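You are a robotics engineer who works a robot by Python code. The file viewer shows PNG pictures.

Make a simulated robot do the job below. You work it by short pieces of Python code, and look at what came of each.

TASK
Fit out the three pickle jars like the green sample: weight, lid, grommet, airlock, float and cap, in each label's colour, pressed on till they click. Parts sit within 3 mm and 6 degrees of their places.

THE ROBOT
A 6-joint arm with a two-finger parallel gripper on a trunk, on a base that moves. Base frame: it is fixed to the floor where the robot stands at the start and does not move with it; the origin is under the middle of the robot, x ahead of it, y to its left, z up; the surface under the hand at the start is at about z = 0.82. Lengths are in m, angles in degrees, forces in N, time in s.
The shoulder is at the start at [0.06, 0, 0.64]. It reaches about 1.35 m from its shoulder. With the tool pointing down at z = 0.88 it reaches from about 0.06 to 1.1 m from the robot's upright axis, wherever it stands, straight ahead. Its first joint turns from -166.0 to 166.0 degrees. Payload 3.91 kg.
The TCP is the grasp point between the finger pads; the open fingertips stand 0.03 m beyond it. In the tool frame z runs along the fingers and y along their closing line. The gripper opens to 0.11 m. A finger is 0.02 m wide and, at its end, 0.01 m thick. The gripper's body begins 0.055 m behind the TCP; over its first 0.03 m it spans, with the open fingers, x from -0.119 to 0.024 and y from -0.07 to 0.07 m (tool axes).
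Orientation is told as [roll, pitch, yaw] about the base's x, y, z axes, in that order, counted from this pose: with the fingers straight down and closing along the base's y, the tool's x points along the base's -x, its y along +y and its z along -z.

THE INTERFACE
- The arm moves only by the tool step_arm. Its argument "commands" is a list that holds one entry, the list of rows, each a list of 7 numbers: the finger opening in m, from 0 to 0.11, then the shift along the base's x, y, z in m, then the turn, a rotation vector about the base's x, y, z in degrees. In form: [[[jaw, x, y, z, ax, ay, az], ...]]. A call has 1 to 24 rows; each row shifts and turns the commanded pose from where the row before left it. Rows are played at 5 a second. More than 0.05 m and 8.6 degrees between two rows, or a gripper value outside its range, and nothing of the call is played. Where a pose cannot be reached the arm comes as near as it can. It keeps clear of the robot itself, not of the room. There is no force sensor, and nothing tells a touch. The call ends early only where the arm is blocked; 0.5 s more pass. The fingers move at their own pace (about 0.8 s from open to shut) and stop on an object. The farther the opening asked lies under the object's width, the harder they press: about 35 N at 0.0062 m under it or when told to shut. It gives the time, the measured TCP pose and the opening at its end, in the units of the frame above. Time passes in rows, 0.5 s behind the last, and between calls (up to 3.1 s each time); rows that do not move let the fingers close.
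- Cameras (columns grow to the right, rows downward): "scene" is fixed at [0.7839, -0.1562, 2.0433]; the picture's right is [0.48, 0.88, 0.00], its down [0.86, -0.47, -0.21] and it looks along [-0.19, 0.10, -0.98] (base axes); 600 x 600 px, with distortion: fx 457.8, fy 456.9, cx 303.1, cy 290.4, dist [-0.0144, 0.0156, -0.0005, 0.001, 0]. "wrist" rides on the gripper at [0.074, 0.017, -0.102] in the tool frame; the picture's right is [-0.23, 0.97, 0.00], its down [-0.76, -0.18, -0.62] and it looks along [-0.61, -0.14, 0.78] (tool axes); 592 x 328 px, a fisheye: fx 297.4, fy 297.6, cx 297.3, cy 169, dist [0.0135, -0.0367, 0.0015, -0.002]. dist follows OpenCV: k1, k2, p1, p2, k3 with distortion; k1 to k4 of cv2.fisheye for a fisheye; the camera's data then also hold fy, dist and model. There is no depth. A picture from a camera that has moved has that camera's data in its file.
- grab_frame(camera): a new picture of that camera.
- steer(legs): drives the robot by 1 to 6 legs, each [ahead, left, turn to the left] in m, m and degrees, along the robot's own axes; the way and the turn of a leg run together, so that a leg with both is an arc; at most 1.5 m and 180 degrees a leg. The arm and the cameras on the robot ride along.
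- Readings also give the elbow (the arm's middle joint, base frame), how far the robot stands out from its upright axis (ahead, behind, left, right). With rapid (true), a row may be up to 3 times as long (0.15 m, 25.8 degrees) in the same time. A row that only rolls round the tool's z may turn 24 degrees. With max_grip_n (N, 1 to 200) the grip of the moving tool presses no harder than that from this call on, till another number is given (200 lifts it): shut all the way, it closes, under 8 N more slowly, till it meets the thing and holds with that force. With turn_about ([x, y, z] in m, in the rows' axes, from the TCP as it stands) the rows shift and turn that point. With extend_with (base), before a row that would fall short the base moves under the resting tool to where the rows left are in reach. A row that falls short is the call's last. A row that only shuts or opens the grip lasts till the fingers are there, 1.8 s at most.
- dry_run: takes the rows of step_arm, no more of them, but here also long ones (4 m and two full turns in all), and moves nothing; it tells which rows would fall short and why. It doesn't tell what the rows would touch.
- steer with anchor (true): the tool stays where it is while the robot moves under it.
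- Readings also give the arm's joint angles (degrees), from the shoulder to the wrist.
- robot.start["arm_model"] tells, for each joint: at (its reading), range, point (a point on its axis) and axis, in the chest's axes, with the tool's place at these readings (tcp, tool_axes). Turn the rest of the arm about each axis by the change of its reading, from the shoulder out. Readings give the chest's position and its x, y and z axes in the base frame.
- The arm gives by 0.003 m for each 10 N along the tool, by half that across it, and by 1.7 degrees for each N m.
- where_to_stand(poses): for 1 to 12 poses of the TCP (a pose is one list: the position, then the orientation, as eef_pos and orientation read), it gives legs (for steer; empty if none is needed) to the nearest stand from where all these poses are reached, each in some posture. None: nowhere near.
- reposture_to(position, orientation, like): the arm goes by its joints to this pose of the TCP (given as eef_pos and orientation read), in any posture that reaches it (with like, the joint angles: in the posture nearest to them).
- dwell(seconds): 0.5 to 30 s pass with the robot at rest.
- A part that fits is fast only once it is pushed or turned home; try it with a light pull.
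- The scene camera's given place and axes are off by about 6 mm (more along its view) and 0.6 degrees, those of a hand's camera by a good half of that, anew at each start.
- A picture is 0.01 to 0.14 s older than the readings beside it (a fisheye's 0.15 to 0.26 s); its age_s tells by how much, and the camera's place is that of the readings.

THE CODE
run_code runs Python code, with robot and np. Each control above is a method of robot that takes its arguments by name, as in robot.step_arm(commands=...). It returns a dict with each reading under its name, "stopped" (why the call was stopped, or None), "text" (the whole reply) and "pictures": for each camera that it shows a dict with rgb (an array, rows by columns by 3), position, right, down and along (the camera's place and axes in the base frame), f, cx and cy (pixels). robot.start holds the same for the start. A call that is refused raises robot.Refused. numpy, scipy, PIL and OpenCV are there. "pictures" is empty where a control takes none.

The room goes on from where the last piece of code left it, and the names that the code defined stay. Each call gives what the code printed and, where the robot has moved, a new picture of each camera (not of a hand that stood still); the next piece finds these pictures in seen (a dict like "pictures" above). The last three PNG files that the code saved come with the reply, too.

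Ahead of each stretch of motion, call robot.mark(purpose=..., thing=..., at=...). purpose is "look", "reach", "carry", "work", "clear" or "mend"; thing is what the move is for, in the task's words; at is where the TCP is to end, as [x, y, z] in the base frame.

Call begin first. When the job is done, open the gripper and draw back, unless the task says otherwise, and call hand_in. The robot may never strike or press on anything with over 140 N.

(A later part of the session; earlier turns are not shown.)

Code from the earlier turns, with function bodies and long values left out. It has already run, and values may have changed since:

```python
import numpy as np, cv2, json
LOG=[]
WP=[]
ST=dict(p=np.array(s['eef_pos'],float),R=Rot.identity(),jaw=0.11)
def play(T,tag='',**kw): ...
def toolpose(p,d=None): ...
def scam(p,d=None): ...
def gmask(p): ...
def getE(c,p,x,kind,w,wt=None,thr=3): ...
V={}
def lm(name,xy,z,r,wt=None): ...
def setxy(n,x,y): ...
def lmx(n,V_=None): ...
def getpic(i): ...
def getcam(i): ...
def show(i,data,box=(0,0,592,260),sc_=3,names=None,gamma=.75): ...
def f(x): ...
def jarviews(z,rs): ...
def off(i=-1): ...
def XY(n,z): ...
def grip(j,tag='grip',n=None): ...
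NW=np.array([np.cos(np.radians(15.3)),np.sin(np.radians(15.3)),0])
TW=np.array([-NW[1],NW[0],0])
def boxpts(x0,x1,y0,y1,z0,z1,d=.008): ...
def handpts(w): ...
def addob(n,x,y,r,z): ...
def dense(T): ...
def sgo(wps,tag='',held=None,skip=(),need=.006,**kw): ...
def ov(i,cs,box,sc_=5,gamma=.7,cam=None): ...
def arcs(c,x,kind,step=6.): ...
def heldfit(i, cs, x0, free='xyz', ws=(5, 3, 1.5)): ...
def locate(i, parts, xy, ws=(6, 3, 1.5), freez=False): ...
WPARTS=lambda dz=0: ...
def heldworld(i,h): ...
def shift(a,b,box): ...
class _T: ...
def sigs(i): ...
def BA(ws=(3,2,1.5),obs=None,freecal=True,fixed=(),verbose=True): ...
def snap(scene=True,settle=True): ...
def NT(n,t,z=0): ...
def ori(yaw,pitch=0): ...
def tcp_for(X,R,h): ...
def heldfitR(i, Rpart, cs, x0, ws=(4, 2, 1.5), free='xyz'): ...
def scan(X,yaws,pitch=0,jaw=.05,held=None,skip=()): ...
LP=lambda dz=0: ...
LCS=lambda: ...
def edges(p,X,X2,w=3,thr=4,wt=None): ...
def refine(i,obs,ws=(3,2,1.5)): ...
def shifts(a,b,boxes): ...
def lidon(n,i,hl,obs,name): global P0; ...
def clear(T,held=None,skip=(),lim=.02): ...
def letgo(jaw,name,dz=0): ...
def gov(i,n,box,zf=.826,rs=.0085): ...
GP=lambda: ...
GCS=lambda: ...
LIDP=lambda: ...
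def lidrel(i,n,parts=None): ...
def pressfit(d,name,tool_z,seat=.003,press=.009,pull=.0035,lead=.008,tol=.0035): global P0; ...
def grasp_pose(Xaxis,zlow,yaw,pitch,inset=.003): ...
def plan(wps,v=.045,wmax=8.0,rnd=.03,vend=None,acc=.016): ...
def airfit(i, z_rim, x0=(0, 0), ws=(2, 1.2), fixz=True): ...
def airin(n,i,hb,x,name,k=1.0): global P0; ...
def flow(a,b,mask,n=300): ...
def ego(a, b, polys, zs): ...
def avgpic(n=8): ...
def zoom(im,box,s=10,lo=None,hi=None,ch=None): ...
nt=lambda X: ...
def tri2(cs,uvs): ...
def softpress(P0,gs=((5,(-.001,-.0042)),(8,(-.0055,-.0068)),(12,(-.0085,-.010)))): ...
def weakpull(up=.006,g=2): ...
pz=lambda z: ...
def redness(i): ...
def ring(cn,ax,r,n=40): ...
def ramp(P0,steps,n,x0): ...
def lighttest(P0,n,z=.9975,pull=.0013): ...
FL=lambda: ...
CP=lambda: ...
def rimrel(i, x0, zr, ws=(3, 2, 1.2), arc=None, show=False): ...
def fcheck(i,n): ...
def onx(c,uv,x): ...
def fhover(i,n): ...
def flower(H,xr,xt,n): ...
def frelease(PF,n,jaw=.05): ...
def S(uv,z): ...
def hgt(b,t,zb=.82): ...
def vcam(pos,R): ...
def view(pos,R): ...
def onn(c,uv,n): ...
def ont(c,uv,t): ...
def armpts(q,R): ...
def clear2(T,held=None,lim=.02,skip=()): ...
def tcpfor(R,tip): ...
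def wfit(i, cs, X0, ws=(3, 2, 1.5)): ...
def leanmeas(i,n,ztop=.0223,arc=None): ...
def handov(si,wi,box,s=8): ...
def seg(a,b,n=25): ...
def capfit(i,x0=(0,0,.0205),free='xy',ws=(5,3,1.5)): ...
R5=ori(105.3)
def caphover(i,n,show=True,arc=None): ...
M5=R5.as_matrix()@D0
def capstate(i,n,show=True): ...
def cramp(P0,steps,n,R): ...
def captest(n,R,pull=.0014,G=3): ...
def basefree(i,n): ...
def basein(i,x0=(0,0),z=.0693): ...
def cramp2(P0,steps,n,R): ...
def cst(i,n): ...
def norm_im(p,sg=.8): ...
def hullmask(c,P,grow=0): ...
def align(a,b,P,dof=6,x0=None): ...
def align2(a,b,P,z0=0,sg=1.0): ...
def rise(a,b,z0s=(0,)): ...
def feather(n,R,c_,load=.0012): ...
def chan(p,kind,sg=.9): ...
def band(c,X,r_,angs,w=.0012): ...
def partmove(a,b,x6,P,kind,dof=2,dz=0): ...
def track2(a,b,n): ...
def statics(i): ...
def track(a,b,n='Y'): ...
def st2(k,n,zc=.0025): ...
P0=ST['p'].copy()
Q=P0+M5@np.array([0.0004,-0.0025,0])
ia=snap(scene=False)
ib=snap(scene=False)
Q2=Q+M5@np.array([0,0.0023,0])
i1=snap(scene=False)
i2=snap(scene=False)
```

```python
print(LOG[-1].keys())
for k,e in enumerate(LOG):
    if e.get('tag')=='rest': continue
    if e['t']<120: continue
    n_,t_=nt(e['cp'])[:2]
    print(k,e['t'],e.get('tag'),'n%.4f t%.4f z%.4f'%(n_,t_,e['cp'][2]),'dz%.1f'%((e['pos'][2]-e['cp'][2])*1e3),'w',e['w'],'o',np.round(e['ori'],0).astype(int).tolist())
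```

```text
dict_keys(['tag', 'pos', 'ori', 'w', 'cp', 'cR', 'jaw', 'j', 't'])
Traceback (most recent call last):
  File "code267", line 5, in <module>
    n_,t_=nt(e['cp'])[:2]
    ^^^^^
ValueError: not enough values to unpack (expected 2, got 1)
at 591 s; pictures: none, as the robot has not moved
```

```python
def NTof(p): return float(p@NW),float(p@TW)
print(NW,TW)
out=[]
for k,e in enumerate(LOG):
    if e.get('tag')=='rest': continue
    if e['t']<120: continue
    n_,t_=NTof(e['cp'])
    out.append('%d %.0f %s n%.3f t%.3f z%.4f dz%.1f w%.4f o%d,%d,%d'%(k,e['t'],e.get('tag'),n_,t_,e['cp'][2],(e['pos'][2]-e['cp'][2])*1e3,e['w'],*np.round(e['ori'],0)))
print(len(out));print('\n'.join(out[:150]))
```

```text
.786 t-0.143 z1.0168 dz-2.0 w0.0360 o0,0,-75
150 166 lift clear n0.786 t-0.143 z1.0588 dz0.0 w0.0360 o0,0,-75
152 168 over collar n0.786 t-0.143 z1.0228 dz0.1 w0.0360 o0,0,-75
154 169 seat n0.787 t-0.143 z1.0130 dz1.7 w0.0360 o0,0,-75
156 171 press, sliding n0.787 t-0.143 z1.0045 dz5.0 w0.0360 o0,0,-75
158 172 light pull n0.787 t-0.143 z1.0135 dz-1.3 w0.0360 o0,0,-75
160 175 clear, over collar n0.787 t-0.143 z1.0172 dz-0.7 w0.0361 o0,0,-75
162 176 seat n0.786 t-0.142 z1.0073 dz1.1 w0.0361 o0,0,-75
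164 178 press, sliding n0.786 t-0.142 z0.9968 dz11.7 w0.0361 o0,0,-75
166 179 ease n0.786 t-0.142 z1.0068 dz0.4 w0.0361 o0,0,-74
168 181 light pull n0.786 t-0.142 z1.0125 dz0.1 w0.0361 o0,0,-74
170 183 clear, over collar n0.786 t-0.143 z1.0136 dz1.1 w0.0359 o0,0,-74
172 184 seat n0.787 t-0.143 z1.0047 dz1.3 w0.0359 o0,0,-74
173 185 press n0.787 t-0.143 z0.9977 dz4.7 w0.0360 o0,0,-75
175 187 press n0.787 t-0.143 z0.9946 dz7.7 w0.0359 o0,0,-75
177 188 ease, open n0.787 t-0.143 z0.9985 dz0.2 w0.0476 o0,0,-75
178 190 up along n0.786 t-0.143 z1.0250 dz-1.1 w0.0429 o0,0,-75
180 191 weak grip n0.787 t-0.143 z1.0250 dz-0.1 w0.0357 o0,0,-75
182 192 light pull n0.787 t-0.143 z1.0300 dz1.0 w0.0361 o0,0,-75
184 194 lift clear n0.787 t-0.143 z1.0750 dz-1.2 w0.0354 o0,0,-74
186 196 over collar n0.787 t-0.143 z1.0340 dz0.7 w0.0358 o0,0,-75
188 197 seat n0.787 t-0.143 z1.0240 dz2.9 w0.0358 o0,0,-75
189 198 press, sliding n0.787 t-0.143 z1.0124 dz5.0 w0.0358 o0,0,-74
190 200 press, sliding n0.787 t-0.143 z1.0029 dz7.0 w0.0358 o0,0,-75
191 200 press, sliding n0.787 t-0.143 z0.9954 dz12.8 w0.0361 o0,0,-75
193 202 ease, open n0.787 t-0.142 z1.0040 dz-0.1 w0.0424 o0,0,-75
194 203 weak grip n0.787 t-0.142 z1.0010 dz-0.3 w0.0375 o0,0,-75
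196 204 light pull n0.787 t-0.142 z1.0060 dz-1.0 w0.0375 o0,0,-75
198 210 to rack edge n0.512 t-0.578 z0.9140 dz0.5 w0.0365 o0,0,15
200 212 down beside edge n0.512 t-0.574 z0.8818 dz0.3 w0.0365 o0,0,15
202 214 touch edge n0.512 t-0.569 z0.8818 dz-0.6 w0.0365 o-1,0,15
204 215 lean grommet on edge n0.512 t-0.562 z0.8818 dz-0.2 w0.0365 o-2,0,15
206 216 draw up n0.512 t-0.562 z0.8868 dz-3.2 w0.0366 o-2,0,15
207 217 draw up n0.512 t-0.562 z0.8898 dz-5.0 w0.0365 o-2,1,15
209 218 off edge n0.512 t-0.580 z0.8855 dz0.1 w0.0365 o0,0,15
211 220 guide grommet clear n0.505 t-0.596 z0.8832 dz1.3 w0.0365 o0,0,16
212 224 over rack hole n0.543 t-0.539 z0.9072 dz-0.2 w0.0365 o0,0,-74
214 226 enter n0.542 t-0.538 z0.8980 dz0.8 w0.0365 o0,0,-74
215 227 set, open n0.542 t-0.538 z0.8825 dz0.7 w0.0477 o0,0,-75
216 229 gR hover n0.505 t-0.593 z0.8910 dz0.8 w0.0364 o0,0,-75
218 231 gR down, grip n0.507 t-0.593 z0.8573 dz0.0 w0.0242 o0,0,-75
219 236 gR over lid n0.787 t-0.143 z1.0020 dz-1.1 w0.0242 o0,0,-75
221 238 seat n0.786 t-0.143 z0.9886 dz0.9 w0.0242 o0,0,-75
222 239 press n0.786 t-0.143 z0.9816 dz7.7 w0.0241 o0,0,-75
224 240 ease n0.786 t-0.143 z0.9878 dz1.5 w0.0241 o0,0,-75
225 241 light pull n0.786 t-0.143 z0.9921 dz-1.5 w0.0251 o0,0,-75
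227 242 open n0.786 t-0.143 z0.9921 dz-1.1 w0.0358 o0,0,-75
228 248 aR down, grip n0.542 t-0.539 z0.9040 dz-0.7 w0.0359 o0,0,-75
230 253 aR over grommet n0.786 t-0.144 z1.0485 dz0.1 w0.0359 o0,0,-75
232 255 enter n0.786 t-0.144 z1.0242 dz0.4 w0.0366 o0,0,-75
234 256 press, grip 5 N n0.786 t-0.144 z1.0170 dz3.6 w0.0365 o0,0,-75
235 257 press, grip 8 N n0.786 t-0.144 z1.0144 dz4.8 w0.0365 o0,0,-75
236 257 press, grip 12 N n0.786 t-0.144 z1.0112 dz6.4 w0.0365 o0,0,-75
237 258 relax grip n0.786 t-0.144 z1.0112 dz0.5 w0.0361 o0,0,-75
239 259 light pull n0.786 t-0.144 z1.0182 dz0.4 w0.0361 o0,0,-75
241 261 lift clear n0.786 t-0.144 z1.0402 dz0.1 w0.0361 o0,0,-75
243 262 over collar n0.786 t-0.144 z1.0212 dz-0.6 w0.0361 o0,0,-75
245 264 gentle press n0.786 t-0.144 z1.0099 dz1.2 w0.0361 o0,0,-75
247 265 relax grip n0.786 t-0.144 z1.0099 dz1.2 w0.0361 o0,0,-75
249 267 light pull n0.786 t-0.144 z1.0149 dz-0.6 w0.0361 o0,0,-75
251 268 gentle press n0.786 t-0.144 z1.0072 dz0.8 w0.0361 o0,0,-75
253 270 relax grip n0.786 t-0.144 z1.0072 dz2.5 w0.0358 o0,0,-75
255 271 light pull n0.786 t-0.144 z1.0127 dz0.7 w0.0358 o0,0,-75
257 273 set, open n0.786 t-0.144 z1.0090 dz0.6 w0.0431 o0,0,-75
258 274 grip base n0.786 t-0.143 z1.0010 dz-0.1 w0.0364 o0,0,-75
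260 277 clear, over collar n0.786 t-0.143 z1.0100 dz0.1 w0.0364 o0,0,-75
262 278 seat n0.786 t-0.143 z1.0003 dz0.8 w0.0364 o0,0,-75
263 279 press n0.786 t-0.143 z0.9945 dz5.4 w0.0364 o0,0,-75
265 280 ease n0.786 t-0.143 z0.9998 dz0.1 w0.0364 o0,0,-75
266 281 relax grip n0.786 t-0.143 z0.9998 dz0.1 w0.0375 o0,0,-75
268 282 light pull n0.786 t-0.143 z1.0048 dz-1.2 w0.0375 o0,0,-75
270 285 clear, over collar n0.786 t-0.143 z1.0103 dz0.5 w0.0364 o0,0,-75
272 286 set n0.787 t-0.143 z1.0020 dz1.0 w0.0364 o0,0,-75
274 287 open n0.787 t-0.143 z1.0020 dz0.1 w0.0458 o0,0,-75
276 290 up n0.787 t-0.142 z1.0635 dz0.2 w0.0458 o0,0,-75
277 290 narrow n0.787 t-0.142 z1.0635 dz1.3 w0.0306 o0,0,-75
279 292 press rim n0.787 t-0.142 z1.0505 dz8.9 w0.0278 o0,0,-75
281 294 draw back n0.787 t-0.142 z1.0635 dz0.7 w0.0278 o0,0,-75
283 294 open n0.787 t-0.142 z1.0635 dz0.4 w0.0455 o0,0,-75
284 296 down along n0.787 t-0.143 z0.9985 dz0.6 w0.0455 o0,0,-75
286 298 weak grip n0.787 t-0.143 z0.9985 dz1.1 w0.0372 o0,0,-75
288 299 light pull n0.787 t-0.143 z1.0025 dz-0.1 w0.0377 o0,0,-75
290 306 to rack edge n0.512 t-0.575 z0.8825 dz0.4 w0.0365 o0,0,15
292 307 press on edge n0.512 t-0.568 z0.8825 dz-0.4 w0.0365 o-1,0,15
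293 308 off edge n0.512 t-0.575 z0.8825 dz0.0 w0.0365 o0,0,15
295 309 press on edge n0.512 t-0.565 z0.8825 dz-0.3 w0.0365 o-2,0,15
296 310 off edge n0.512 t-0.575 z0.8825 dz0.0 w0.0365 o0,0,15
298 311 press on edge n0.512 t-0.562 z0.8825 dz-0.3 w0.0365 o-2,0,15
299 313 off edge n0.512 t-0.575 z0.8825 dz-0.2 w0.0365 o0,0,15
301 315 draw along edge n0.512 t-0.570 z0.8850 dz-1.7 w0.0364 o0,0,15
303 317 off edge n0.512 t-0.575 z0.8838 dz-0.3 w0.0362 o0,0,15
305 319 draw along edge n0.512 t-0.567 z0.8866 dz-5.1 w0.0362 o-1,0,15
307 320 off edge n0.512 t-0.575 z0.8838 dz0.5 w0.0364 o0,0,15
309 322 guide grommet clear n0.505 t-0.596 z0.8814 dz2.3 w0.0364 o0,0,15
310 326 over rack hole n0.542 t-0.538 z0.9057 dz0.7 w0.0364 o0,0,-75
312 327 enter n0.543 t-0.539 z0.8962 dz-0.3 w0.0364 o0,0,-74
313 328 set, open n0.543 t-0.539 z0.8807 dz0.6 w0.0482 o0,0,-74
314 331 gR hover n0.521 t-0.626 z0.9040 dz0.1 w0.0421 o0,0,-75
316 333 behind grommet n0.536 t-0.637 z0.8711 dz-0.9 w0.0001 o0,0,-34
318 336 tip grommet upright n0.513 t-0.611 z0.8721 dz-1.4 w0.0001 o0,0,-34
319 337 rise, open n0.518 t-0.617 z0.8921 dz-0.9 w0.0381 o0,0,-34
321 339 gR down, grip n0.513 t-0.605 z0.8578 dz0.8 w0.0225 o0,0,-34
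322 344 gR over lid n0.787 t-0.143 z1.0020 dz0.1 w0.0224 o0,0,-75
324 346 seat n0.786 t-0.144 z0.9890 dz5.6 w0.0224 o0,0,-75
327 347 press n0.786 t-0.143 z0.9819 dz6.8 w0.0223 o0,0,-75
329 348 ease n0.786 t-0.143 z0.9874 dz1.3 w0.0223 o0,0,-75
330 350 light pull n0.786 t-0.143 z0.9924 dz-2.1 w0.0236 o0,0,-75
332 351 open n0.786 t-0.143 z0.9909 dz0.9 w0.0360 o0,0,-75
333 356 aR down, grip n0.543 t-0.538 z0.8826 dz-0.5 w0.0373 o0,0,-75
335 360 aR over grommet n0.786 t-0.143 z1.0272 dz0.0 w0.0373 o0,0,-75
337 362 enter n0.786 t-0.143 z1.0045 dz0.2 w0.0373 o0,0,-75
339 364 press, grip 4 N n0.786 t-0.143 z0.9980 dz2.0 w0.0373 o0,0,-75
341 364 press, grip 6.5 N n0.786 t-0.143 z0.9960 dz3.9 w0.0373 o0,0,-75
343 366 press, grip 9 N n0.786 t-0.143 z0.9936 dz3.5 w0.0375 o0,0,-75
345 367 press, grip 12 N n0.786 t-0.143 z0.9910 dz5.7 w0.0370 o0,0,-75
347 368 open n0.786 t-0.143 z0.9910 dz-1.3 w0.0450 o0,0,-75
348 369 up n0.786 t-0.143 z0.9975 dz-2.1 w0.0450 o0,0,-75
350 371 weak grip n0.786 t-0.143 z0.9975 dz-1.9 w0.0371 o0,0,-75
352 372 light pull n0.786 t-0.143 z0.9988 dz-1.2 w0.0371 o0,0,-75
354 373 light pull n0.786 t-0.143 z0.9996 dz-1.9 w0.0371 o0,0,-75
356 374 open n0.786 t-0.143 z0.9996 dz-0.4 w0.0453 o0,0,-75
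358 381 aB down, grip n0.618 t-0.539 z0.8826 dz-0.1 w0.0371 o0,0,-74
360 385 carry aB n0.787 t-0.262 z1.0272 dz1.0 w0.0371 o0,0,-74
at 591 s; pictures: none, as the robot has not moved
```

```python
print('\n'.join(out[150:]))
```

```text
362 387 enter aB n0.787 t-0.266 z1.0220 dz-0.6 w0.0371 o0,0,-74
364 388 enter aB n0.787 t-0.266 z1.0050 dz-0.9 w0.0377 o0,0,-74
366 390 press n0.787 t-0.266 z0.9980 dz3.4 w0.0377 o0,0,-74
367 391 press n0.787 t-0.266 z0.9960 dz3.9 w0.0377 o0,0,-74
368 391 press n0.787 t-0.266 z0.9936 dz5.2 w0.0370 o0,0,-74
369 392 press n0.787 t-0.266 z0.9910 dz7.5 w0.0370 o0,0,-75
370 392 open n0.787 t-0.266 z0.9910 dz-0.1 w0.0451 o0,0,-75
371 393 up n0.787 t-0.266 z0.9975 dz-1.4 w0.0451 o0,0,-75
372 395 lightgrip n0.787 t-0.266 z0.9975 dz-1.0 w0.0374 o0,0,-75
374 396 pull n0.787 t-0.266 z0.9988 dz-2.3 w0.0374 o0,0,-75
376 397 open n0.787 t-0.266 z0.9988 dz-0.5 w0.0506 o0,0,-75
377 401 reach aY n0.468 t-0.538 z0.8826 dz-0.7 w0.0485 o0,0,-75
379 403 grip aY n0.469 t-0.538 z0.8826 dz-1.3 w0.0369 o0,0,-75
381 407 carry aY n0.789 t-0.384 z1.0272 dz0.8 w0.0369 o0,0,-75
383 409 enter aY n0.789 t-0.382 z1.0223 dz0.9 w0.0369 o0,0,-75
385 411 enter aY n0.789 t-0.383 z1.0050 dz1.1 w0.0376 o0,0,-75
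387 412 press n0.789 t-0.383 z0.9980 dz2.5 w0.0375 o0,0,-75
388 413 press n0.789 t-0.383 z0.9960 dz2.4 w0.0380 o0,0,-75
389 413 press n0.789 t-0.383 z0.9936 dz4.3 w0.0371 o0,0,-75
390 414 press n0.789 t-0.383 z0.9910 dz6.3 w0.0372 o0,0,-75
391 415 open n0.789 t-0.383 z0.9910 dz-1.2 w0.0448 o0,0,-75
392 416 up n0.789 t-0.383 z0.9975 dz-0.4 w0.0448 o0,0,-75
393 416 lightgrip n0.789 t-0.383 z0.9975 dz0.1 w0.0379 o0,0,-75
395 418 pull n0.789 t-0.383 z0.9989 dz-0.6 w0.0380 o0,0,-75
397 419 lightgrip n0.789 t-0.383 z0.9989 dz-0.5 w0.0376 o0,0,-74
399 420 pull n0.789 t-0.383 z1.0001 dz-1.5 w0.0376 o0,0,-74
401 421 open n0.789 t-0.383 z1.0001 dz1.1 w0.0495 o0,0,-74
402 425 reach f2 n0.627 t-0.625 z0.8726 dz0.1 w0.0367 o0,0,-74
404 428 grip f2 n0.628 t-0.625 z0.8726 dz0.8 w0.0196 o0,0,-75
406 431 carry f2 n0.789 t-0.383 z1.0920 dz-0.3 w0.0196 o0,0,-75
408 433 lower f2 n0.789 t-0.384 z1.0596 dz0.7 w0.0196 o0,0,-75
410 434 lower f2 n0.788 t-0.384 z1.0581 dz0.1 w0.0196 o0,0,-75
411 435 release f2 n0.788 t-0.384 z1.0581 dz0.3 w0.0346 o0,0,-75
413 438 shut n0.788 t-0.385 z1.0586 dz1.0 w0.0000 o0,0,-75
414 439 press f n0.788 t-0.385 z1.0376 dz20.9 w0.0000 o2,0,-75
416 441 back off n0.788 t-0.385 z1.0661 dz-0.6 w0.0339 o0,0,-75
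418 445 reach f1 n0.496 t-0.483 z0.8726 dz1.1 w0.0360 o0,0,-75
420 447 grip f1 n0.494 t-0.483 z0.8722 dz0.7 w0.0198 o0,0,-75
421 451 carry f1 n0.786 t-0.264 z1.0920 dz-0.5 w0.0198 o0,0,-75
423 453 lower f n0.785 t-0.265 z1.0588 dz0.9 w0.0198 o0,0,-75
425 454 trim n0.785 t-0.264 z1.0588 dz0.8 w0.0198 o0,0,-75
426 454 release f n0.785 t-0.264 z1.0588 dz0.4 w0.0360 o0,0,-75
428 460 look left n0.500 t0.200 z1.2100 dz0.3 w0.0360 o0,-32,95
430 464 reach f3 n0.631 t0.422 z0.9004 dz-0.5 w0.0398 o0,6,105
432 466 down f3 n0.635 t0.424 z0.8724 dz-0.5 w0.0353 o0,6,105
434 468 grip f3 n0.634 t0.424 z0.8724 dz-0.5 w0.0197 o0,6,105
436 474 carry f3 n0.787 t-0.141 z1.0920 dz-0.3 w0.0197 o0,6,105
438 476 lower f3 n0.786 t-0.139 z1.0595 dz0.5 w0.0197 o0,6,105
440 476 trim n0.786 t-0.139 z1.0585 dz1.4 w0.0197 o0,6,105
441 477 release f3 n0.786 t-0.139 z1.0585 dz-0.9 w0.0358 o0,6,105
443 481 reach cY n0.765 t0.226 z0.9454 dz-1.2 w0.0596 o0,0,111
445 484 down cY n0.758 t0.356 z0.8523 dz-0.4 w0.0596 o0,0,111
447 486 grip cY n0.758 t0.356 z0.8523 dz-0.5 w0.0440 o0,0,111
449 492 carry cY n0.789 t-0.381 z1.0827 dz0.3 w0.0440 o0,0,105
450 493 carry cY n0.789 t-0.384 z1.0810 dz0.3 w0.0440 o0,0,105
452 495 lower cY n0.788 t-0.385 z1.0615 dz1.1 w0.0440 o0,0,105
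454 496 enter cY n0.787 t-0.384 z1.0545 dz0.2 w0.0440 o0,0,105
456 498 press n0.788 t-0.385 z1.0498 dz3.1 w0.0442 o0,0,105
457 498 press n0.788 t-0.385 z1.0475 dz1.9 w0.0442 o0,0,105
458 499 press n0.788 t-0.385 z1.0451 dz4.1 w0.0440 o0,0,105
459 500 press n0.788 t-0.385 z1.0427 dz7.0 w0.0440 o0,0,105
460 500 open n0.788 t-0.385 z1.0427 dz-1.1 w0.0520 o0,0,105
461 501 lightgrip n0.788 t-0.385 z1.0427 dz-1.4 w0.0443 o0,0,105
463 502 pull n0.788 t-0.385 z1.0441 dz-0.4 w0.0442 o0,0,105
465 504 lift test n0.788 t-0.385 z1.0476 dz-0.9 w0.0442 o0,0,105
467 506 lift clear n0.788 t-0.385 z1.0687 dz0.1 w0.0442 o0,0,105
469 507 over collar n0.788 t-0.384 z1.0519 dz-0.7 w0.0442 o0,0,105
471 509 enter collar n0.788 t-0.385 z1.0447 dz-1.6 w0.0442 o0,0,105
473 510 press n0.788 t-0.384 z1.0402 dz2.4 w0.0442 o0,0,105
474 511 press n0.788 t-0.384 z1.0379 dz4.7 w0.0441 o0,0,105
475 512 press n0.788 t-0.384 z1.0355 dz7.0 w0.0438 o0,0,105
476 512 press n0.788 t-0.384 z1.0319 dz8.1 w0.0443 o0,0,105
477 513 open n0.788 t-0.384 z1.0319 dz-1.1 w0.0520 o0,0,105
479 515 lightgrip n0.788 t-0.384 z1.0319 dz0.4 w0.0440 o0,0,105
481 516 pull n0.788 t-0.384 z1.0331 dz-0.8 w0.0440 o0,0,106
483 517 open n0.788 t-0.384 z1.0331 dz0.3 w0.0601 o0,0,105
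485 519 lightgrip n0.789 t-0.384 z1.0331 dz0.6 w0.0443 o0,0,105
487 520 pull n0.789 t-0.384 z1.0347 dz-0.8 w0.0443 o0,0,105
489 521 pull n0.789 t-0.384 z1.0354 dz-1.1 w0.0443 o0,0,105
491 524 clear, over collar n0.789 t-0.385 z1.0428 dz-0.6 w0.0443 o0,0,105
493 526 enter collar n0.789 t-0.384 z1.0323 dz1.7 w0.0443 o0,0,105
495 527 press n0.789 t-0.384 z1.0284 dz3.8 w0.0443 o0,0,105
497 528 press n0.789 t-0.384 z1.0265 dz5.3 w0.0441 o0,0,106
498 529 open n0.789 t-0.384 z1.0265 dz0.1 w0.0497 o0,0,106
500 530 lightgrip n0.788 t-0.384 z1.0265 dz0.2 w0.0443 o0,0,106
502 532 pull n0.788 t-0.384 z1.0283 dz-0.7 w0.0443 o0,0,106
504 534 press n0.788 t-0.384 z1.0203 dz5.1 w0.0436 o0,0,105
506 535 ease n0.788 t-0.384 z1.0256 dz-0.2 w0.0440 o0,0,105
508 536 probe n0.788 t-0.383 z1.0260 dz-0.3 w0.0440 o0,0,106
510 538 open n0.788 t-0.384 z1.0260 dz-0.1 w0.0600 o0,0,106
511 541 reach cB n0.558 t-0.623 z0.8518 dz0.9 w0.0580 o0,0,105
513 543 grip cB n0.558 t-0.624 z0.8518 dz-0.3 w0.0440 o0,0,105
514 547 carry cB n0.786 t-0.264 z1.0810 dz0.7 w0.0440 o0,0,105
516 549 enter cB n0.786 t-0.264 z1.0575 dz0.6 w0.0448 o0,0,105
518 550 press n0.786 t-0.264 z1.0512 dz1.7 w0.0448 o0,0,105
520 551 press n0.786 t-0.264 z1.0492 dz2.8 w0.0448 o0,0,105
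522 552 press n0.786 t-0.264 z1.0472 dz4.7 w0.0446 o0,0,105
524 554 press n0.786 t-0.264 z1.0454 dz4.1 w0.0442 o0,0,105
526 555 open n0.786 t-0.264 z1.0454 dz0.4 w0.0516 o0,0,105
528 557 lightgrip n0.786 t-0.264 z1.0454 dz0.6 w0.0447 o0,0,105
530 558 pull n0.786 t-0.264 z1.0472 dz-1.1 w0.0447 o0,0,105
532 561 lift, press n0.786 t-0.264 z1.0367 dz6.7 w0.0447 o0,0,106
534 562 press n0.786 t-0.264 z1.0349 dz6.8 w0.0445 o0,0,106
536 563 open n0.786 t-0.264 z1.0349 dz1.2 w0.0527 o0,0,106
538 566 lightgrip n0.786 t-0.264 z1.0349 dz0.3 w0.0447 o0,0,106
540 567 pull n0.786 t-0.264 z1.0362 dz-0.9 w0.0447 o0,0,106
542 569 lift clear n0.786 t-0.264 z1.0590 dz-0.6 w0.0447 o0,0,106
544 571 lower n0.786 t-0.264 z1.0440 dz-1.2 w0.0447 o0,0,106
546 572 enter n0.787 t-0.264 z1.0356 dz0.1 w0.0447 o0,0,106
548 577 over n0.786 t-0.264 z1.0690 dz-2.0 w0.0001 o0,0,106
550 582 press n0.786 t-0.264 z1.0680 dz-1.6 w0.0001 o0,0,106
552 584 beside n0.789 t-0.265 z1.0535 dz-0.3 w0.0579 o0,0,106
554 587 nudge n0.789 t-0.265 z1.0535 dz-2.0 w0.0469 o0,0,105
556 588 lightgrip n0.786 t-0.265 z1.0535 dz-0.6 w0.0446 o0,0,105
558 590 pull n0.786 t-0.265 z1.0556 dz0.1 w0.0446 o0,0,105
at 591 s; pictures: none, as the robot has not moved
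```

```python
o2=[]
for k,e in enumerate(LOG[:151]):
    if e.get('tag')=='rest': continue
    n_,t_=NTof(e['cp'])
    o2.append('%d %.0f %s n%.3f t%.3f z%.4f dz%.1f w%.4f'%(k,e['t'],e.get('tag'),n_,t_,e['cp'][2],(e['pos'][2]-e['cp'][2])*1e3,e['w']))
print('\n'.join(o2))
print(V)
print([ (i,WP[i]['e']['t']) for i in range(len(WP)) if 'e' in WP[i]])
```

```text
32 aR hover n0.542 t-0.538 z0.9510 dz-0.9 w0.0560
114 134 aR down n0.543 t-0.539 z0.8954 dz-0.0 w0.0483
115 135 grip n0.543 t-0.539 z0.8954 dz1.4 w0.0356
117 140 aR over jar n0.786 t-0.143 z1.0470 dz0.1 w0.0356
119 142 aR half n0.787 t-0.141 z1.0303 dz4.7 w0.0356
121 143 lift, shift n0.786 t-0.144 z1.0393 dz0.5 w0.0356
123 145 enter n0.786 t-0.143 z1.0290 dz0.8 w0.0356
124 146 seat n0.786 t-0.143 z1.0120 dz2.4 w0.0356
125 146 press n0.786 t-0.143 z1.0055 dz8.7 w0.0356
127 148 pull n0.786 t-0.143 z1.0180 dz-1.3 w0.0356
129 150 lift clear n0.786 t-0.143 z1.0400 dz-0.0 w0.0356
131 151 seat n0.786 t-0.144 z1.0100 dz10.4 w0.0356
133 153 lift, shift n0.786 t-0.143 z1.0225 dz0.0 w0.0356
135 154 seat n0.787 t-0.143 z1.0152 dz0.1 w0.0356
136 155 press n0.787 t-0.143 z1.0052 dz8.7 w0.0356
138 157 pull n0.787 t-0.143 z1.0157 dz0.3 w0.0356
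140 158 lift clear n0.787 t-0.143 z1.0402 dz0.8 w0.0356
142 160 over collar n0.786 t-0.143 z1.0228 dz0.5 w0.0356
144 161 seat n0.786 t-0.143 z1.0128 dz2.2 w0.0356
145 162 press n0.786 t-0.143 z1.0023 dz12.4 w0.0356
147 163 ease n0.786 t-0.143 z1.0128 dz1.3 w0.0356
148 164 light pull n0.786 t-0.143 z1.0168 dz-2.0 w0.0360
150 166 lift clear n0.786 t-0.143 z1.0588 dz0.0 w0.0360
{'zT': np.float64(0.8199766499644685), 'zw': np.float64(0.8299996397360339), 'rw': np.float64(0.03243707910141336), 'zk': np.float64(0.8451916461922088), 'rk': np.float64(0.0075231002533747435), 'zc': np.float64(0.8310698011125018), 'rc': np.float64(0.021970213256479812), 'zf': np.float64(0.8496427560852661), 'rf': np.float64(0.009979611492233679), 'zg': np.float64(0.8336062978375428), 'rg': np.float64(0.01235365751236814), 'zl': np.float64(0.834172626621582), 'rl': np.float64(0.04476867300722836), 'zb0': np.float64(0.8662993951519461), 'zb1': np.float64(0.8835195897609338), 'rb': np.float64(0.04043046490777242), 'zj': np.float64(0.9390981610553302), 'rj': np.float64(0.041292349587705945), 'zsc': 1.036, 'zsl': np.float64(0.9402592224614776), 'w1.x': np.float64(0.8320278559644028), 'w1.y': np.float64(-0.2947852020880291), 'w2.x': np.float64(0.6143567403625887), 'w2.y': np.float64(-0.5045859570385297), 'w3.x': np.float64(0.7915497846287664), 'w3.y': np.float64(0.20369878321997653), 'cB.x': np.float64(0.6994566229405615), 'cB.y': np.float64(-0.4554931174836894), 'cR.x': np.float64(0.8310726090462539), 'cR.y': np.float64(-0.4234846552090451), 'cY.x': 0.6269, 'cY.y': 0.5441, 'gB.x': np.float64(0.9686994212496226), 'gB.y': np.float64(-0.284446422381527), 'gR.x': np.float64(0.6787039449598277), 'gR.y': np.float64(0.09872336559985319), 'gY.x': np.float64(0.7185591294221166), 'gY.y': np.float64(0.1699680292264777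), 'f1.x': np.float64(0.60229555439594), 'f1.y': np.float64(-0.336534498073228), 'f2.x': np.float64(0.7674266480934571), 'f2.y': np.float64(-0.4390414209839218), 'lB.x': np.float64(0.6374743567181489), 'lB.y': np.float64(-0.013355127540112921), 'lR.x': np.float64(0.9460280955927833), 'lR.y': np.float64(-0.3846946121783963), 'lY.x': np.float64(0.5718054708728945), 'lY.y': np.float64(-0.2529457177532717), 'jY.x': np.float64(0.8583578538848105), 'jY.y': np.float64(-0.16274228990446615), 'jB.x': np.float64(0.8266055257374106), 'jB.y': np.float64(-0.046913844129213164), 'jR.x': np.float64(0.7948999676969388), 'jR.y': np.float64(0.06877704238835765), 'smp.x': np.float64(0.6875006703104541), 'smp.y': np.float64(-0.14691622603460514), 'zp': np.float64(0.9050242393204118), 'rp': np.float64(0.031964027272001934), 'aY.x': np.float64(0.5910228127894963), 'aY.y': np.float64(-0.3969504800073837), 'aR.x': np.float64(0.6632714047645218), 'aR.y': np.float64(-0.3774385215338161), 'aB.x': np.float64(0.73595662838438), 'aB.y': np.float64(-0.3577474146488091), 'zsb0': np.float64(0.8605078607710516), 'zsb1': np.float64(0.8773106041426215), 'zsw': 0.9, 'zlc': np.float64(0.8467882898186728), 'rlc': np.float64(0.015997455469998662), 'rlh': np.float64(0.009080307046664259), 'zs': np.float64(0.8417465591775926), 'rs': np.float64(0.0400082207557429), 'LB.x': 0.8257, 'LB.y': -0.0488, 'LY.x': 0.86, 'LY.y': -0.1632, 'LR.x': np.float64(0.7938886444075708), 'LR.y': np.float64(0.06804230132364118), 'zL': 0.9466, 'zLc': 0.9591, 'zLb': 0.9323, 'rgh': 0.0045, 'zgf': 0.8266, 'za0': np.float64(0.845507747022069), 'za1': np.float64(0.8531566177292164), 'ra': np.float64(0.01856722473118062), 'zar': np.float64(0.9086785419624371), 'rar': np.float64(0.01877327544742416), 'zat': 0.891, 'rat': 0.003, 'rari': np.float64(0.016048583517922065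)}
[(0, 0.0), (1, 2.9), (2, 4.3), (3, 6.0), (4, 8.2), (5, 9.4), (6, 12.8), (7, 14.0), (8, 18.0), (9, 19.5), (10, 23.5), (11, 24.5), (12, 25.1), (13, 25.1), (14, 29.0), (15, 31.1), (16, 33.7), (17, 35.9), (18, 40.1), (19, 42.7), (20, 46.2), (21, 48.1), (22, 49.2), (23, 50.8), (24, 55.7), (25, 58.3), (26, 61.9), (27, 64.1), (28, 65.5), (29, 69.7), (30, 72.3), (31, 77.5), (32, 79.7), (33, 81.2), (34, 85.0), (35, 87.7), (36, 90.7), (37, 93.0), (38, 94.3), (39, 97.7), (40, 99.9), (41, 104.5), (42, 106.9), (43, 108.3), (44, 110.4), (45, 113.0), (46, 114.4), (47, 118.6), (48, 120.7), (49, 124.6), (50, 126.7), (51, 128.3), (52, 132.9), (53, 135.5), (54, 140.7), (55, 142.3), (56, 143.7), (57, 147.0), (58, 148.4), (59, 150.0), (60, 151.8), (61, 153.1), (62, 155.4), (63, 157.2), (64, 158.8), (65, 160.4), (66, 162.6), (67, 164.7), (68, 166.5), (69, 168.3), (70, 169.7), (71, 171.3), (72, 172.8), (73, 175.2), (74, 176.7), (75, 178.2), (76, 179.6), (77, 181.4), (78, 183.6), (79, 185.8), (80, 187.1), (81, 190.1), (82, 191.5), (83, 193.0), (84, 194.7), (85, 196.5), (86, 200.7), (87, 203.2), (88, 204.7), (89, 211.0), (90, 212.9), (91, 214.2), (92, 215.5), (93, 217.2), (94, 219.0), (95, 224.5), (96, 229.4), (97, 236.8), (98, 239.1), (99, 241.9), (100, 248.0), (101, 253.1), (102, 255.4), (103, 258.3), (104, 259.8), (105, 261.6), (106, 263.0), (107, 264.9), (108, 265.9), (109, 267.4), (110, 268.8), (111, 270.0), (112, 271.7), (113, 274.6), (114, 277.1), (115, 279.4), (116, 281.3), (117, 282.9), (118, 285.3), (119, 286.9), (120, 287.9), (121, 290.9), (122, 292.5), (123, 294.0), (124, 296.5), (125, 298.0), (126, 299.6), (127, 306.1), (128, 308.3), (129, 310.8), (130, 313.4), (131, 315.3), (132, 317.5), (133, 319.2), (134, 320.8), (135, 326.3), (136, 331.1), (137, 333.8), (138, 337.5), (139, 344.5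), (140, 346.1), (141, 346.7), (142, 347.8), (143, 350.3), (144, 356.2), (145, 360.5), (146, 362.8), (147, 364.0), (148, 364.9), (149, 366.3), (150, 367.4), (151, 369.4), (152, 371.7), (153, 372.9), (154, 373.7), (155, 375.0), (156, 381.3), (157, 385.4), (158, 387.2), (159, 389.0), (160, 389.8), (161, 390.6), (162, 391.1), (163, 391.6), (164, 393.0), (165, 395.2), (166, 396.2), (167, 396.9), (168, 401.8), (169, 403.6), (170, 407.7), (171, 409.3), (172, 411.1), (173, 412.0), (174, 412.6), (175, 413.2), (176, 413.9), (177, 415.5), (178, 416.8), (179, 418.0), (180, 419.3), (181, 420.6), (182, 421.2), (183, 425.2), (184, 428.0), (185, 431.8), (186, 433.7), (187, 435.3), (188, 439.9), (189, 441.8), (190, 445.3), (191, 451.4), (192, 453.5), (193, 454.9), (194, 461.0), (195, 464.7), (196, 466.4), (197, 468.4), (198, 474.0), (199, 476.0), (200, 477.4), (201, 481.6), (202, 484.3), (203, 486.4), (204, 493.5), (205, 495.2), (206, 496.9), (207, 497.7), (208, 498.4), (209, 498.9), (210, 499.5), (211, 500.3), (212, 501.8), (213, 502.9), (214, 504.2), (215, 506.1), (216, 507.8), (217, 509.5), (218, 510.4), (219, 510.9), (220, 511.5), (221, 512.4), (222, 513.7), (223, 515.2), (224, 516.3), (225, 516.8), (226, 517.4), (227, 519.9), (228, 520.8), (229, 521.8), (230, 524.2), (231, 526.1), (232, 527.5), (233, 529.6), (234, 530.9), (235, 532.3), (236, 534.0), (237, 535.4), (238, 536.7), (239, 541.3), (240, 547.2), (241, 549.4), (242, 550.8), (243, 551.9), (244, 552.9), (245, 554.0), (246, 555.5), (247, 557.3), (248, 558.8), (249, 561.4), (250, 562.5), (251, 563.7), (252, 566.0), (253, 567.3), (254, 569.4), (255, 571.1), (256, 573.0), (257, 577.9), (258, 582.3), (259, 585.0), (260, 587.4), (261, 588.9), (262, 590.5)]
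at 591 s; pictures: none, as the robot has not moved
```

```python
print('\n'.join([s for s in o2 if 45<int(s.split()[1])<134]))
```

```text
31 46 lB over jar n0.787 t-0.264 z0.9935 dz0.6 w0.0307
33 48 lB seat n0.787 t-0.263 z0.9716 dz6.9 w0.0307
35 49 lB press n0.787 t-0.263 z0.9646 dz13.2 w0.0307
37 50 lB pull n0.787 t-0.263 z0.9814 dz-1.8 w0.0307
39 52 set, open n0.787 t-0.263 z0.9756 dz0.7 w0.0495
40 55 lY hover n0.486 t-0.395 z0.8988 dz0.2 w0.0495
42 57 lY down n0.487 t-0.395 z0.8666 dz-0.3 w0.0495
43 58 grip n0.487 t-0.395 z0.8666 dz1.3 w0.0307
45 61 lY over jar n0.787 t-0.383 z0.9940 dz1.0 w0.0306
47 63 seat n0.788 t-0.383 z0.9743 dz5.6 w0.0306
48 64 press n0.788 t-0.383 z0.9673 dz10.9 w0.0306
50 65 pull n0.788 t-0.383 z0.9828 dz-2.8 w0.0306
52 66 set, open n0.788 t-0.383 z0.9778 dz0.5 w0.0504
53 69 lR hover n0.813 t-0.621 z0.8990 dz-0.6 w0.0504
55 71 lR down n0.814 t-0.620 z0.8661 dz1.0 w0.0504
56 72 grip n0.814 t-0.620 z0.8661 dz0.7 w0.0304
58 77 lR over jar n0.787 t-0.143 z0.9940 dz0.3 w0.0304
60 79 seat n0.787 t-0.144 z0.9738 dz4.0 w0.0304
61 79 press n0.787 t-0.144 z0.9668 dz12.3 w0.0304
63 81 pull n0.787 t-0.144 z0.9823 dz-2.2 w0.0304
65 82 set, open n0.787 t-0.144 z0.9773 dz0.6 w0.0463
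66 84 gR hover n0.683 t-0.083 z0.8890 dz0.2 w0.0356
68 86 gR down n0.683 t-0.084 z0.8568 dz1.1 w0.0356
69 87 grip n0.683 t-0.084 z0.8568 dz-0.0 w0.0224
71 90 gR over lid n0.785 t-0.144 z1.0040 dz1.3 w0.0225
73 92 seat n0.785 t-0.144 z0.9853 dz3.6 w0.0225
74 92 press n0.785 t-0.144 z0.9793 dz9.4 w0.0225
76 94 pull n0.785 t-0.144 z0.9918 dz-3.5 w0.0224
78 95 set, open n0.785 t-0.144 z0.9883 dz-0.2 w0.0363
79 97 gY hover n0.740 t-0.025 z0.8890 dz0.1 w0.0373
81 99 gY down n0.740 t-0.025 z0.8570 dz0.7 w0.0373
82 99 grip n0.740 t-0.025 z0.8570 dz-1.8 w0.0236
84 104 gY over lid n0.787 t-0.384 z1.0040 dz0.8 w0.0236
86 106 seat n0.789 t-0.384 z0.9848 dz4.1 w0.0236
87 106 press n0.789 t-0.384 z0.9788 dz10.1 w0.0236
89 108 pull n0.789 t-0.384 z0.9908 dz0.9 w0.0236
91 109 reopen n0.789 t-0.384 z0.9896 dz0.2 w0.0310
92 110 grip n0.789 t-0.384 z0.9896 dz0.8 w0.0237
94 112 clear, press n0.789 t-0.384 z0.9801 dz7.9 w0.0237
96 114 pull n0.789 t-0.384 z0.9926 dz-2.3 w0.0237
98 115 set, open n0.789 t-0.384 z0.9880 dz0.4 w0.0358
99 118 gB hover n0.848 t-0.531 z0.8860 dz0.0 w0.0358
101 120 gB down n0.850 t-0.532 z0.8573 dz0.8 w0.0358
102 120 grip n0.850 t-0.532 z0.8573 dz0.7 w0.0225
104 124 gB over lid n0.779 t-0.274 z1.0057 dz1.1 w0.0220
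106 126 seat n0.780 t-0.273 z0.9866 dz2.2 w0.0220
107 126 press n0.781 t-0.272 z0.9816 dz7.1 w0.0220
109 128 pull n0.779 t-0.275 z0.9924 dz-1.6 w0.0220
111 129 set, open n0.779 t-0.274 z0.9888 dz0.2 w0.0361
112 132 aR hover n0.542 t-0.538 z0.9510 dz-0.9 w0.0560
at 591 s; pictures: none, as the robot has not moved
```

```python
for i in range(150,263):
    e=WP[i]['e']
    if i in list(range(150,156))+list(range(163,168))+list(range(176,183))+list(range(205,263)):
        k=[j for j,x in enumerate(LOG) if x is e][0]
        tg=e['tag'] if e['tag']!='rest' else LOG[k-1]['tag']+'*'
        print(i,tg,'cmd %.4f %.4f %.4f'%(*NTof(e['cp']),e['cp'][2]),'tool dz %.1f'%((toolpose(WP[i])[0][2]-e['cp'][2])*1e3),e['w'],end=' | ' if i%2 else '\n')
print()
for nm,prs in [('red base',[(151,152),(152,153),(152,154),(154,155)]),('blue base',[(164,165),(165,166),(166,167)]),('yel base',[(177,178),(178,179),(180,181)])]:
    print(nm)
    for a,b in prs: rise(a,b)
```

```text
150 press, grip 12 N* cmd 0.7862 -0.1432 0.9910 tool dz 6.2 0.037
151 up* cmd 0.7862 -0.1432 0.9975 tool dz -1.0 0.045 | 152 weak grip* cmd 0.7862 -0.1432 0.9975 tool dz -0.9 0.0371
153 light pull* cmd 0.7862 -0.1432 0.9988 tool dz -1.1 0.0371 | 154 light pull* cmd 0.7862 -0.1432 0.9996 tool dz -1.8 0.0371
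155 open* cmd 0.7862 -0.1432 0.9996 tool dz 0.8 0.0453 | 163 press cmd 0.7865 -0.2662 0.9910 tool dz 7.4 0.037 | 164 up cmd 0.7865 -0.2662 0.9975 tool dz -0.7 0.0451
165 lightgrip* cmd 0.7865 -0.2662 0.9975 tool dz -0.3 0.0374 | 166 pull* cmd 0.7865 -0.2662 0.9988 tool dz -1.6 0.0374
167 open cmd 0.7865 -0.2662 0.9988 tool dz 0.1 0.0506 | 176 press cmd 0.7891 -0.3826 0.9910 tool dz 6.6 0.0372
177 up cmd 0.7891 -0.3826 0.9975 tool dz -0.2 0.0448 | 178 lightgrip* cmd 0.7891 -0.3826 0.9975 tool dz -0.0 0.0377
179 pull* cmd 0.7891 -0.3826 0.9989 tool dz -0.3 0.038 | 180 lightgrip* cmd 0.7891 -0.3826 0.9989 tool dz -0.2 0.0376
181 pull* cmd 0.7891 -0.3826 1.0001 tool dz -1.2 0.0376 | 182 open cmd 0.7891 -0.3826 1.0001 tool dz 1.3 0.0495
205 lower cY* cmd 0.7878 -0.3849 1.0615 tool dz 0.4 0.044 | 206 enter cY* cmd 0.7875 -0.3844 1.0545 tool dz 0.4 0.044
207 press cmd 0.7877 -0.3847 1.0498 tool dz 3.3 0.0442 | 208 press cmd 0.7877 -0.3847 1.0475 tool dz 2.7 0.0442
209 press cmd 0.7877 -0.3847 1.0451 tool dz 4.9 0.044 | 210 press cmd 0.7877 -0.3847 1.0427 tool dz 7.3 0.044
211 open cmd 0.7877 -0.3847 1.0427 tool dz -0.3 0.052 | 212 lightgrip* cmd 0.7877 -0.3847 1.0427 tool dz 0.0 0.044
213 pull* cmd 0.7877 -0.3847 1.0441 tool dz -0.3 0.0442 | 214 lift test* cmd 0.7877 -0.3847 1.0476 tool dz -0.0 0.0442
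215 lift clear* cmd 0.7877 -0.3847 1.0687 tool dz 0.2 0.0442 | 216 over collar* cmd 0.7880 -0.3842 1.0519 tool dz -0.5 0.0442
217 enter collar* cmd 0.7883 -0.3845 1.0447 tool dz 0.0 0.0442 | 218 press cmd 0.7882 -0.3843 1.0402 tool dz 2.6 0.0442
219 press cmd 0.7882 -0.3843 1.0379 tool dz 4.8 0.0441 | 220 press cmd 0.7882 -0.3843 1.0355 tool dz 7.1 0.0438
221 press cmd 0.7882 -0.3843 1.0319 tool dz 9.0 0.0443 | 222 open* cmd 0.7882 -0.3843 1.0319 tool dz -0.4 0.052
223 lightgrip* cmd 0.7882 -0.3843 1.0319 tool dz 0.5 0.044 | 224 pull* cmd 0.7882 -0.3843 1.0331 tool dz -0.6 0.044
225 open cmd 0.7882 -0.3843 1.0331 tool dz 0.4 0.0601 | 226 open* cmd 0.7882 -0.3843 1.0331 tool dz 0.5 0.0601
227 lightgrip* cmd 0.7890 -0.3843 1.0331 tool dz 0.5 0.0443 | 228 pull* cmd 0.7890 -0.3843 1.0347 tool dz -0.8 0.0443
229 pull* cmd 0.7890 -0.3843 1.0354 tool dz -0.1 0.0443 | 230 clear, over collar* cmd 0.7886 -0.3845 1.0428 tool dz 0.2 0.0443
231 enter collar* cmd 0.7885 -0.3841 1.0323 tool dz 2.5 0.0443 | 232 press* cmd 0.7885 -0.3841 1.0284 tool dz 4.1 0.044
233 open* cmd 0.7885 -0.3841 1.0265 tool dz 0.7 0.0497 | 234 lightgrip* cmd 0.7881 -0.3841 1.0265 tool dz 0.7 0.0443
235 pull* cmd 0.7881 -0.3841 1.0283 tool dz 0.2 0.0443 | 236 press* cmd 0.7881 -0.3841 1.0203 tool dz 5.2 0.0436
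237 ease* cmd 0.7881 -0.3841 1.0256 tool dz 0.0 0.044 | 238 probe* cmd 0.7881 -0.3833 1.0260 tool dz 0.2 0.044
239 reach cB* cmd 0.5580 -0.6234 0.8518 tool dz 1.0 0.058 | 240 carry cB* cmd 0.7862 -0.2640 1.0810 tool dz 0.5 0.044
241 enter cB* cmd 0.7863 -0.2638 1.0575 tool dz 0.3 0.0448 | 242 press* cmd 0.7861 -0.2638 1.0512 tool dz 2.1 0.0448
243 press* cmd 0.7861 -0.2638 1.0492 tool dz 3.5 0.0444 | 244 press* cmd 0.7861 -0.2638 1.0472 tool dz 5.4 0.0446
245 press* cmd 0.7861 -0.2638 1.0454 tool dz 4.5 0.0444 | 246 open* cmd 0.7861 -0.2638 1.0454 tool dz -0.1 0.0516
247 lightgrip* cmd 0.7859 -0.2638 1.0454 tool dz 0.8 0.0447 | 248 pull* cmd 0.7859 -0.2638 1.0472 tool dz 0.2 0.0447
249 lift, press* cmd 0.7859 -0.2638 1.0367 tool dz 6.5 0.0441 | 250 press* cmd 0.7859 -0.2638 1.0349 tool dz 7.0 0.044
251 open* cmd 0.7859 -0.2638 1.0349 tool dz 0.3 0.0515 | 252 lightgrip* cmd 0.7861 -0.2638 1.0349 tool dz 0.3 0.0447
253 pull* cmd 0.7861 -0.2638 1.0362 tool dz -0.5 0.0447 | 254 lift clear* cmd 0.7861 -0.2638 1.0590 tool dz -0.1 0.0447
255 lower* cmd 0.7861 -0.2638 1.0440 tool dz -1.2 0.0447 | 256 enter* cmd 0.7866 -0.2638 1.0356 tool dz 0.6 0.0447
257 over* cmd 0.7863 -0.2642 1.0690 tool dz -1.4 0.0001 | 258 press* cmd 0.7863 -0.2642 1.0680 tool dz -1.5 0.0001
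259 beside* cmd 0.7888 -0.2646 1.0535 tool dz 0.1 0.0579 | 260 nudge* cmd 0.7888 -0.2646 1.0535 tool dz -0.9 0.0469
261 lightgrip* cmd 0.7865 -0.2646 1.0535 tool dz -0.2 0.0446 | 262 pull* cmd 0.7865 -0.2646 1.0556 tool dz -0.0 0.0446

red base
151 152 cmd 0.0 pose 0.12 moved [ 0.4  -0.12  0.27] rot [ 0.08  0.33 -0.01] 0.56
152 153 cmd 1.3 pose 1.06 moved [ 0.11 -0.28  0.04] rot [0.03 0.06 0.01] 0.24
152 154 cmd 2.1 pose 1.11 moved [-0.04 -0.23  0.13] rot [-0.    0.04  0.02] 0.31
154 155 cmd 0.0 pose 2.68 moved [0.06 0.02 2.09] rot [-0.04  0.07  0.01] 0.63
blue base
164 165 cmd 0.0 pose 0.44 moved [ 0.01 -0.37  3.18] rot [-0.05  0.26 -0.14] 0.57
165 166 cmd 1.3 pose 0.0 moved [0.17 0.04 0.03] rot [-0.01  0.03 -0.02] 0.19
166 167 cmd 0.0 pose 1.63 moved [-0.46  0.52  2.42] rot [-0.06 -0.02  0.07] 0.74
yel base
177 178 cmd 0.0 pose 0.2 moved [ 0.47 -0.19  2.09] rot [0.05 0.26 0.01] 0.35
178 179 cmd 1.4 pose 1.12 moved [0.11 0.7  1.19] rot [ 0.05 -0.03 -0.05] 0.55
180 181 cmd 1.2 pose 0.21 moved [ 0.46 -0.18  0.18] rot [-0.02  0.01 -0.01] 0.58
at 591 s; pictures: none, as the robot has not moved
```

```python
for n,prs in [('Y',[(212,213),(213,214),(222,223),(223,224),(224,226),(227,228),(227,229),(233,234),(234,235),(235,236),(236,237),(237,238)]),('B',[(241,242),(242,243),(243,244),(244,245),(245,246),(246,247),(247,248),(251,252),(252,253),(259,261),(261,262)])]:
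    print(n)
    for a,b in prs:
        try: track(a,b,n)
        except Exception as ex: print(a,b,'err',ex)
```

```text
Y
212 213 cmd 1.4 pose 1.07 moved [ 0.17 -0.4   1.27] rot [ 0.05 -0.04 -0.03] 0.52
      hand n,t [ 0.06 -0.43] lid [-0.05 -0.12] base [0.24 0.03] cap n,t,z [ 0.04 -0.42  1.28] dev z -0.3
213 214 cmd 3.5 pose 3.75 moved [-0.56 -0.1   3.2 ] rot [-0.1   0.03 -0.  ] 1.28
      hand n,t [-0.56  0.05] lid [-0.11  0.06] base [-0.36  0.8 ] cap n,t,z [-0.6   0.03  3.24] dev z -0.0
222 223 cmd 0.0 pose 0.84 moved [0.02 0.02 0.84] rot [ 0.08  0.07 -0.04] 0.25
      hand n,t [0.03 0.01] lid [-0.1  -0.07] base [-0.17  0.06] cap n,t,z [ 0.08  0.69 -0.36] dev z 0.5
223 224 cmd 1.2 pose 0.18 moved [ 0.27 -0.2   0.34] rot [-0.04  0.    0.03] 0.24
      hand n,t [ 0.2  -0.26] lid [0.11 0.08] base [ 0.32 -0.14] cap n,t,z [ 0.22 -0.27  0.34] dev z -0.6
224 226 cmd 0.0 pose 1.04 moved [-1.04  0.02  0.48] rot [-0.18 -0.42 -0.13] 1.09
      hand n,t [-1.   0.3] lid [-0.2  -0.19] base [-0.29 -0.52] cap n,t,z [-0.36 -0.93 -0.07] dev z 0.5
227 228 cmd 1.6 pose 0.32 moved [ 0.21 -0.24  0.4 ] rot [-0.    0.12  0.03] 0.21
      hand n,t [ 0.14 -0.29] lid [-0.    0.05] base [ 0.08 -0.14] cap n,t,z [ 0.13 -0.34  0.48] dev z -0.8
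227 229 cmd 2.3 pose 1.68 moved [0.31 0.35 1.92] rot [-0.05  0.12  0.01] 0.6
      hand n,t [0.39 0.26] lid [-0.04  0.17] base [0.36 0.79] cap n,t,z [0.33 0.24 1.93] dev z -0.1
233 234 cmd 0.0 pose -0.06 moved [-0.31 -0.28 -0.02] rot [ 0.03  0.06 -0.06] 0.19
      hand n,t [-0.38 -0.19] lid [-0.15 -0.15] base [ 0.27 -0.53] cap n,t,z [ 0.14 -0.55  0.22] dev z 0.7
234 235 cmd 1.77 pose 1.31 moved [-0.4  -0.13  1.61] rot [ 0.    0.02 -0.01] 0.41
      hand n,t [-0.42 -0.02] lid [ 0.07 -0.11] base [-0.09  0.7 ] cap n,t,z [-0.46  0.06  2.08] dev z 0.2
235 236 cmd -7.97 pose -2.94 moved [ 0.11  0.45 -2.67] rot [-0.18 -0.43  0.11] 0.63
      hand n,t [0.23 0.41] lid [0.09 0.41] base [ 0.11 -0.52] cap n,t,z [ 0.24  0.58 -2.8 ] dev z 5.2
236 237 cmd 5.3 pose 0.08 moved [-0.52 -0.14  0.17] rot [ 0.04 -0.05 -0.06] 0.17
      hand n,t [-0.54 -0.  ] lid [-0.09 -0.16] base [-0.41  0.03] cap n,t,z [-0.51 -0.03  0.22] dev z 0.0
237 238 cmd 0.4 pose 0.63 moved [0.12 1.05 0.35] rot [-0.34  0.37  0.02] 0.5
      hand n,t [0.39 0.98] lid [0.08 0.05] base [-0.15  0.93] cap n,t,z [0.45 1.13 0.18] dev z 0.2
B
241 242 cmd -6.3 pose -4.56 moved [-0.46 -0.49 -3.16] rot [ 0.03 -0.14 -0.01] 0.54
      hand n,t [-0.58 -0.35] lid [-0.11 -0.15] base [-0.2  -0.14] cap n,t,z [-0.56 -0.45 -2.91] dev z 2.1
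242 243 cmd -2.0 pose -0.53 moved [-0.07  0.18 -1.49] rot [-0.02 -0.03 -0.02] 0.39
      hand n,t [-0.02  0.19] lid [-0.02 -0.01] base [-0.02  0.03] cap n,t,z [ 0.01  0.1  -0.04] dev z 3.5
243 244 cmd -2.0 pose -0.12 moved [-0.14  0.05 -0.05] rot [-0.03 -0.08 -0.02] 0.23
      hand n,t [-0.12  0.09] lid [-0.05 -0.04] base [-0.03  0.01] cap n,t,z [-0.09  0.09 -0.07] dev z 5.4
244 245 cmd -1.8 pose -2.68 moved [-0.05  0.2  -1.99] rot [-0.03 -0.01  0.02] 0.41
      hand n,t [0.  0.2] lid [0.01 0.01] base [0.06 0.04] cap n,t,z [-0.04  0.21 -1.03] dev z 4.5
245 246 cmd 0.0 pose -4.63 moved [ 0.44 -0.39 -4.4 ] rot [-0.02  0.17 -0.03] 0.68
      hand n,t [ 0.32 -0.49] lid [-0.03  0.  ] base [-0.04 -0.03] cap n,t,z [-0.08 -0.09  0.17] dev z -0.1
246 247 cmd 0.0 pose 0.86 moved [-0.11  0.25  0.3 ] rot [-0.12 -0.04  0.  ] 0.26
      hand n,t [-0.04  0.27] lid [ 0.1  -0.03] base [ 0.06 -0.04] cap n,t,z [ 0.3  -0.04  0.06] dev z 0.8
247 248 cmd 1.76 pose 1.21 moved [-0.04 -0.06  1.91] rot [0.05 0.03 0.01] 0.41
      hand n,t [-0.06 -0.05] lid [ 0.01 -0.09] base [-0.04 -0.08] cap n,t,z [-0.13 -0.12  2.54] dev z 0.2
251 252 cmd 0.0 pose -0.0 moved [0.18 0.6  0.34] rot [-0.12 -0.2   0.01] 0.37
      hand n,t [0.33 0.53] lid [-0.08  0.11] base [0.03 0.04] cap n,t,z [ 0.05 -0.    0.04] dev z 0.3
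252 253 cmd 1.28 pose 0.51 moved [0.29 0.34 0.48] rot [0.01 0.02 0.02] 0.24
      hand n,t [0.37 0.25] lid [0.06 0.04] base [0.37 0.45] cap n,t,z [0.34 0.24 0.52] dev z -0.5
259 261 cmd 0.0 pose -0.3 moved [-2.08 -0.07 -0.11] rot [-0.22 -0.17  0.  ] 0.73
      hand n,t [-2.02  0.48] lid [0.02 0.01] base [0.17 0.04] cap n,t,z [ 0.24 -0.12  0.25] dev z -0.2
261 262 cmd 2.1 pose 2.32 moved [0.15 0.14 1.58] rot [-0.    0.02  0.02] 0.41
      hand n,t [0.18 0.09] lid [0.04 0.06] base [0.26 0.51] cap n,t,z [0.16 0.13 1.5 ] dev z -0.0
at 591 s; pictures: none, as the robot has not moved
```

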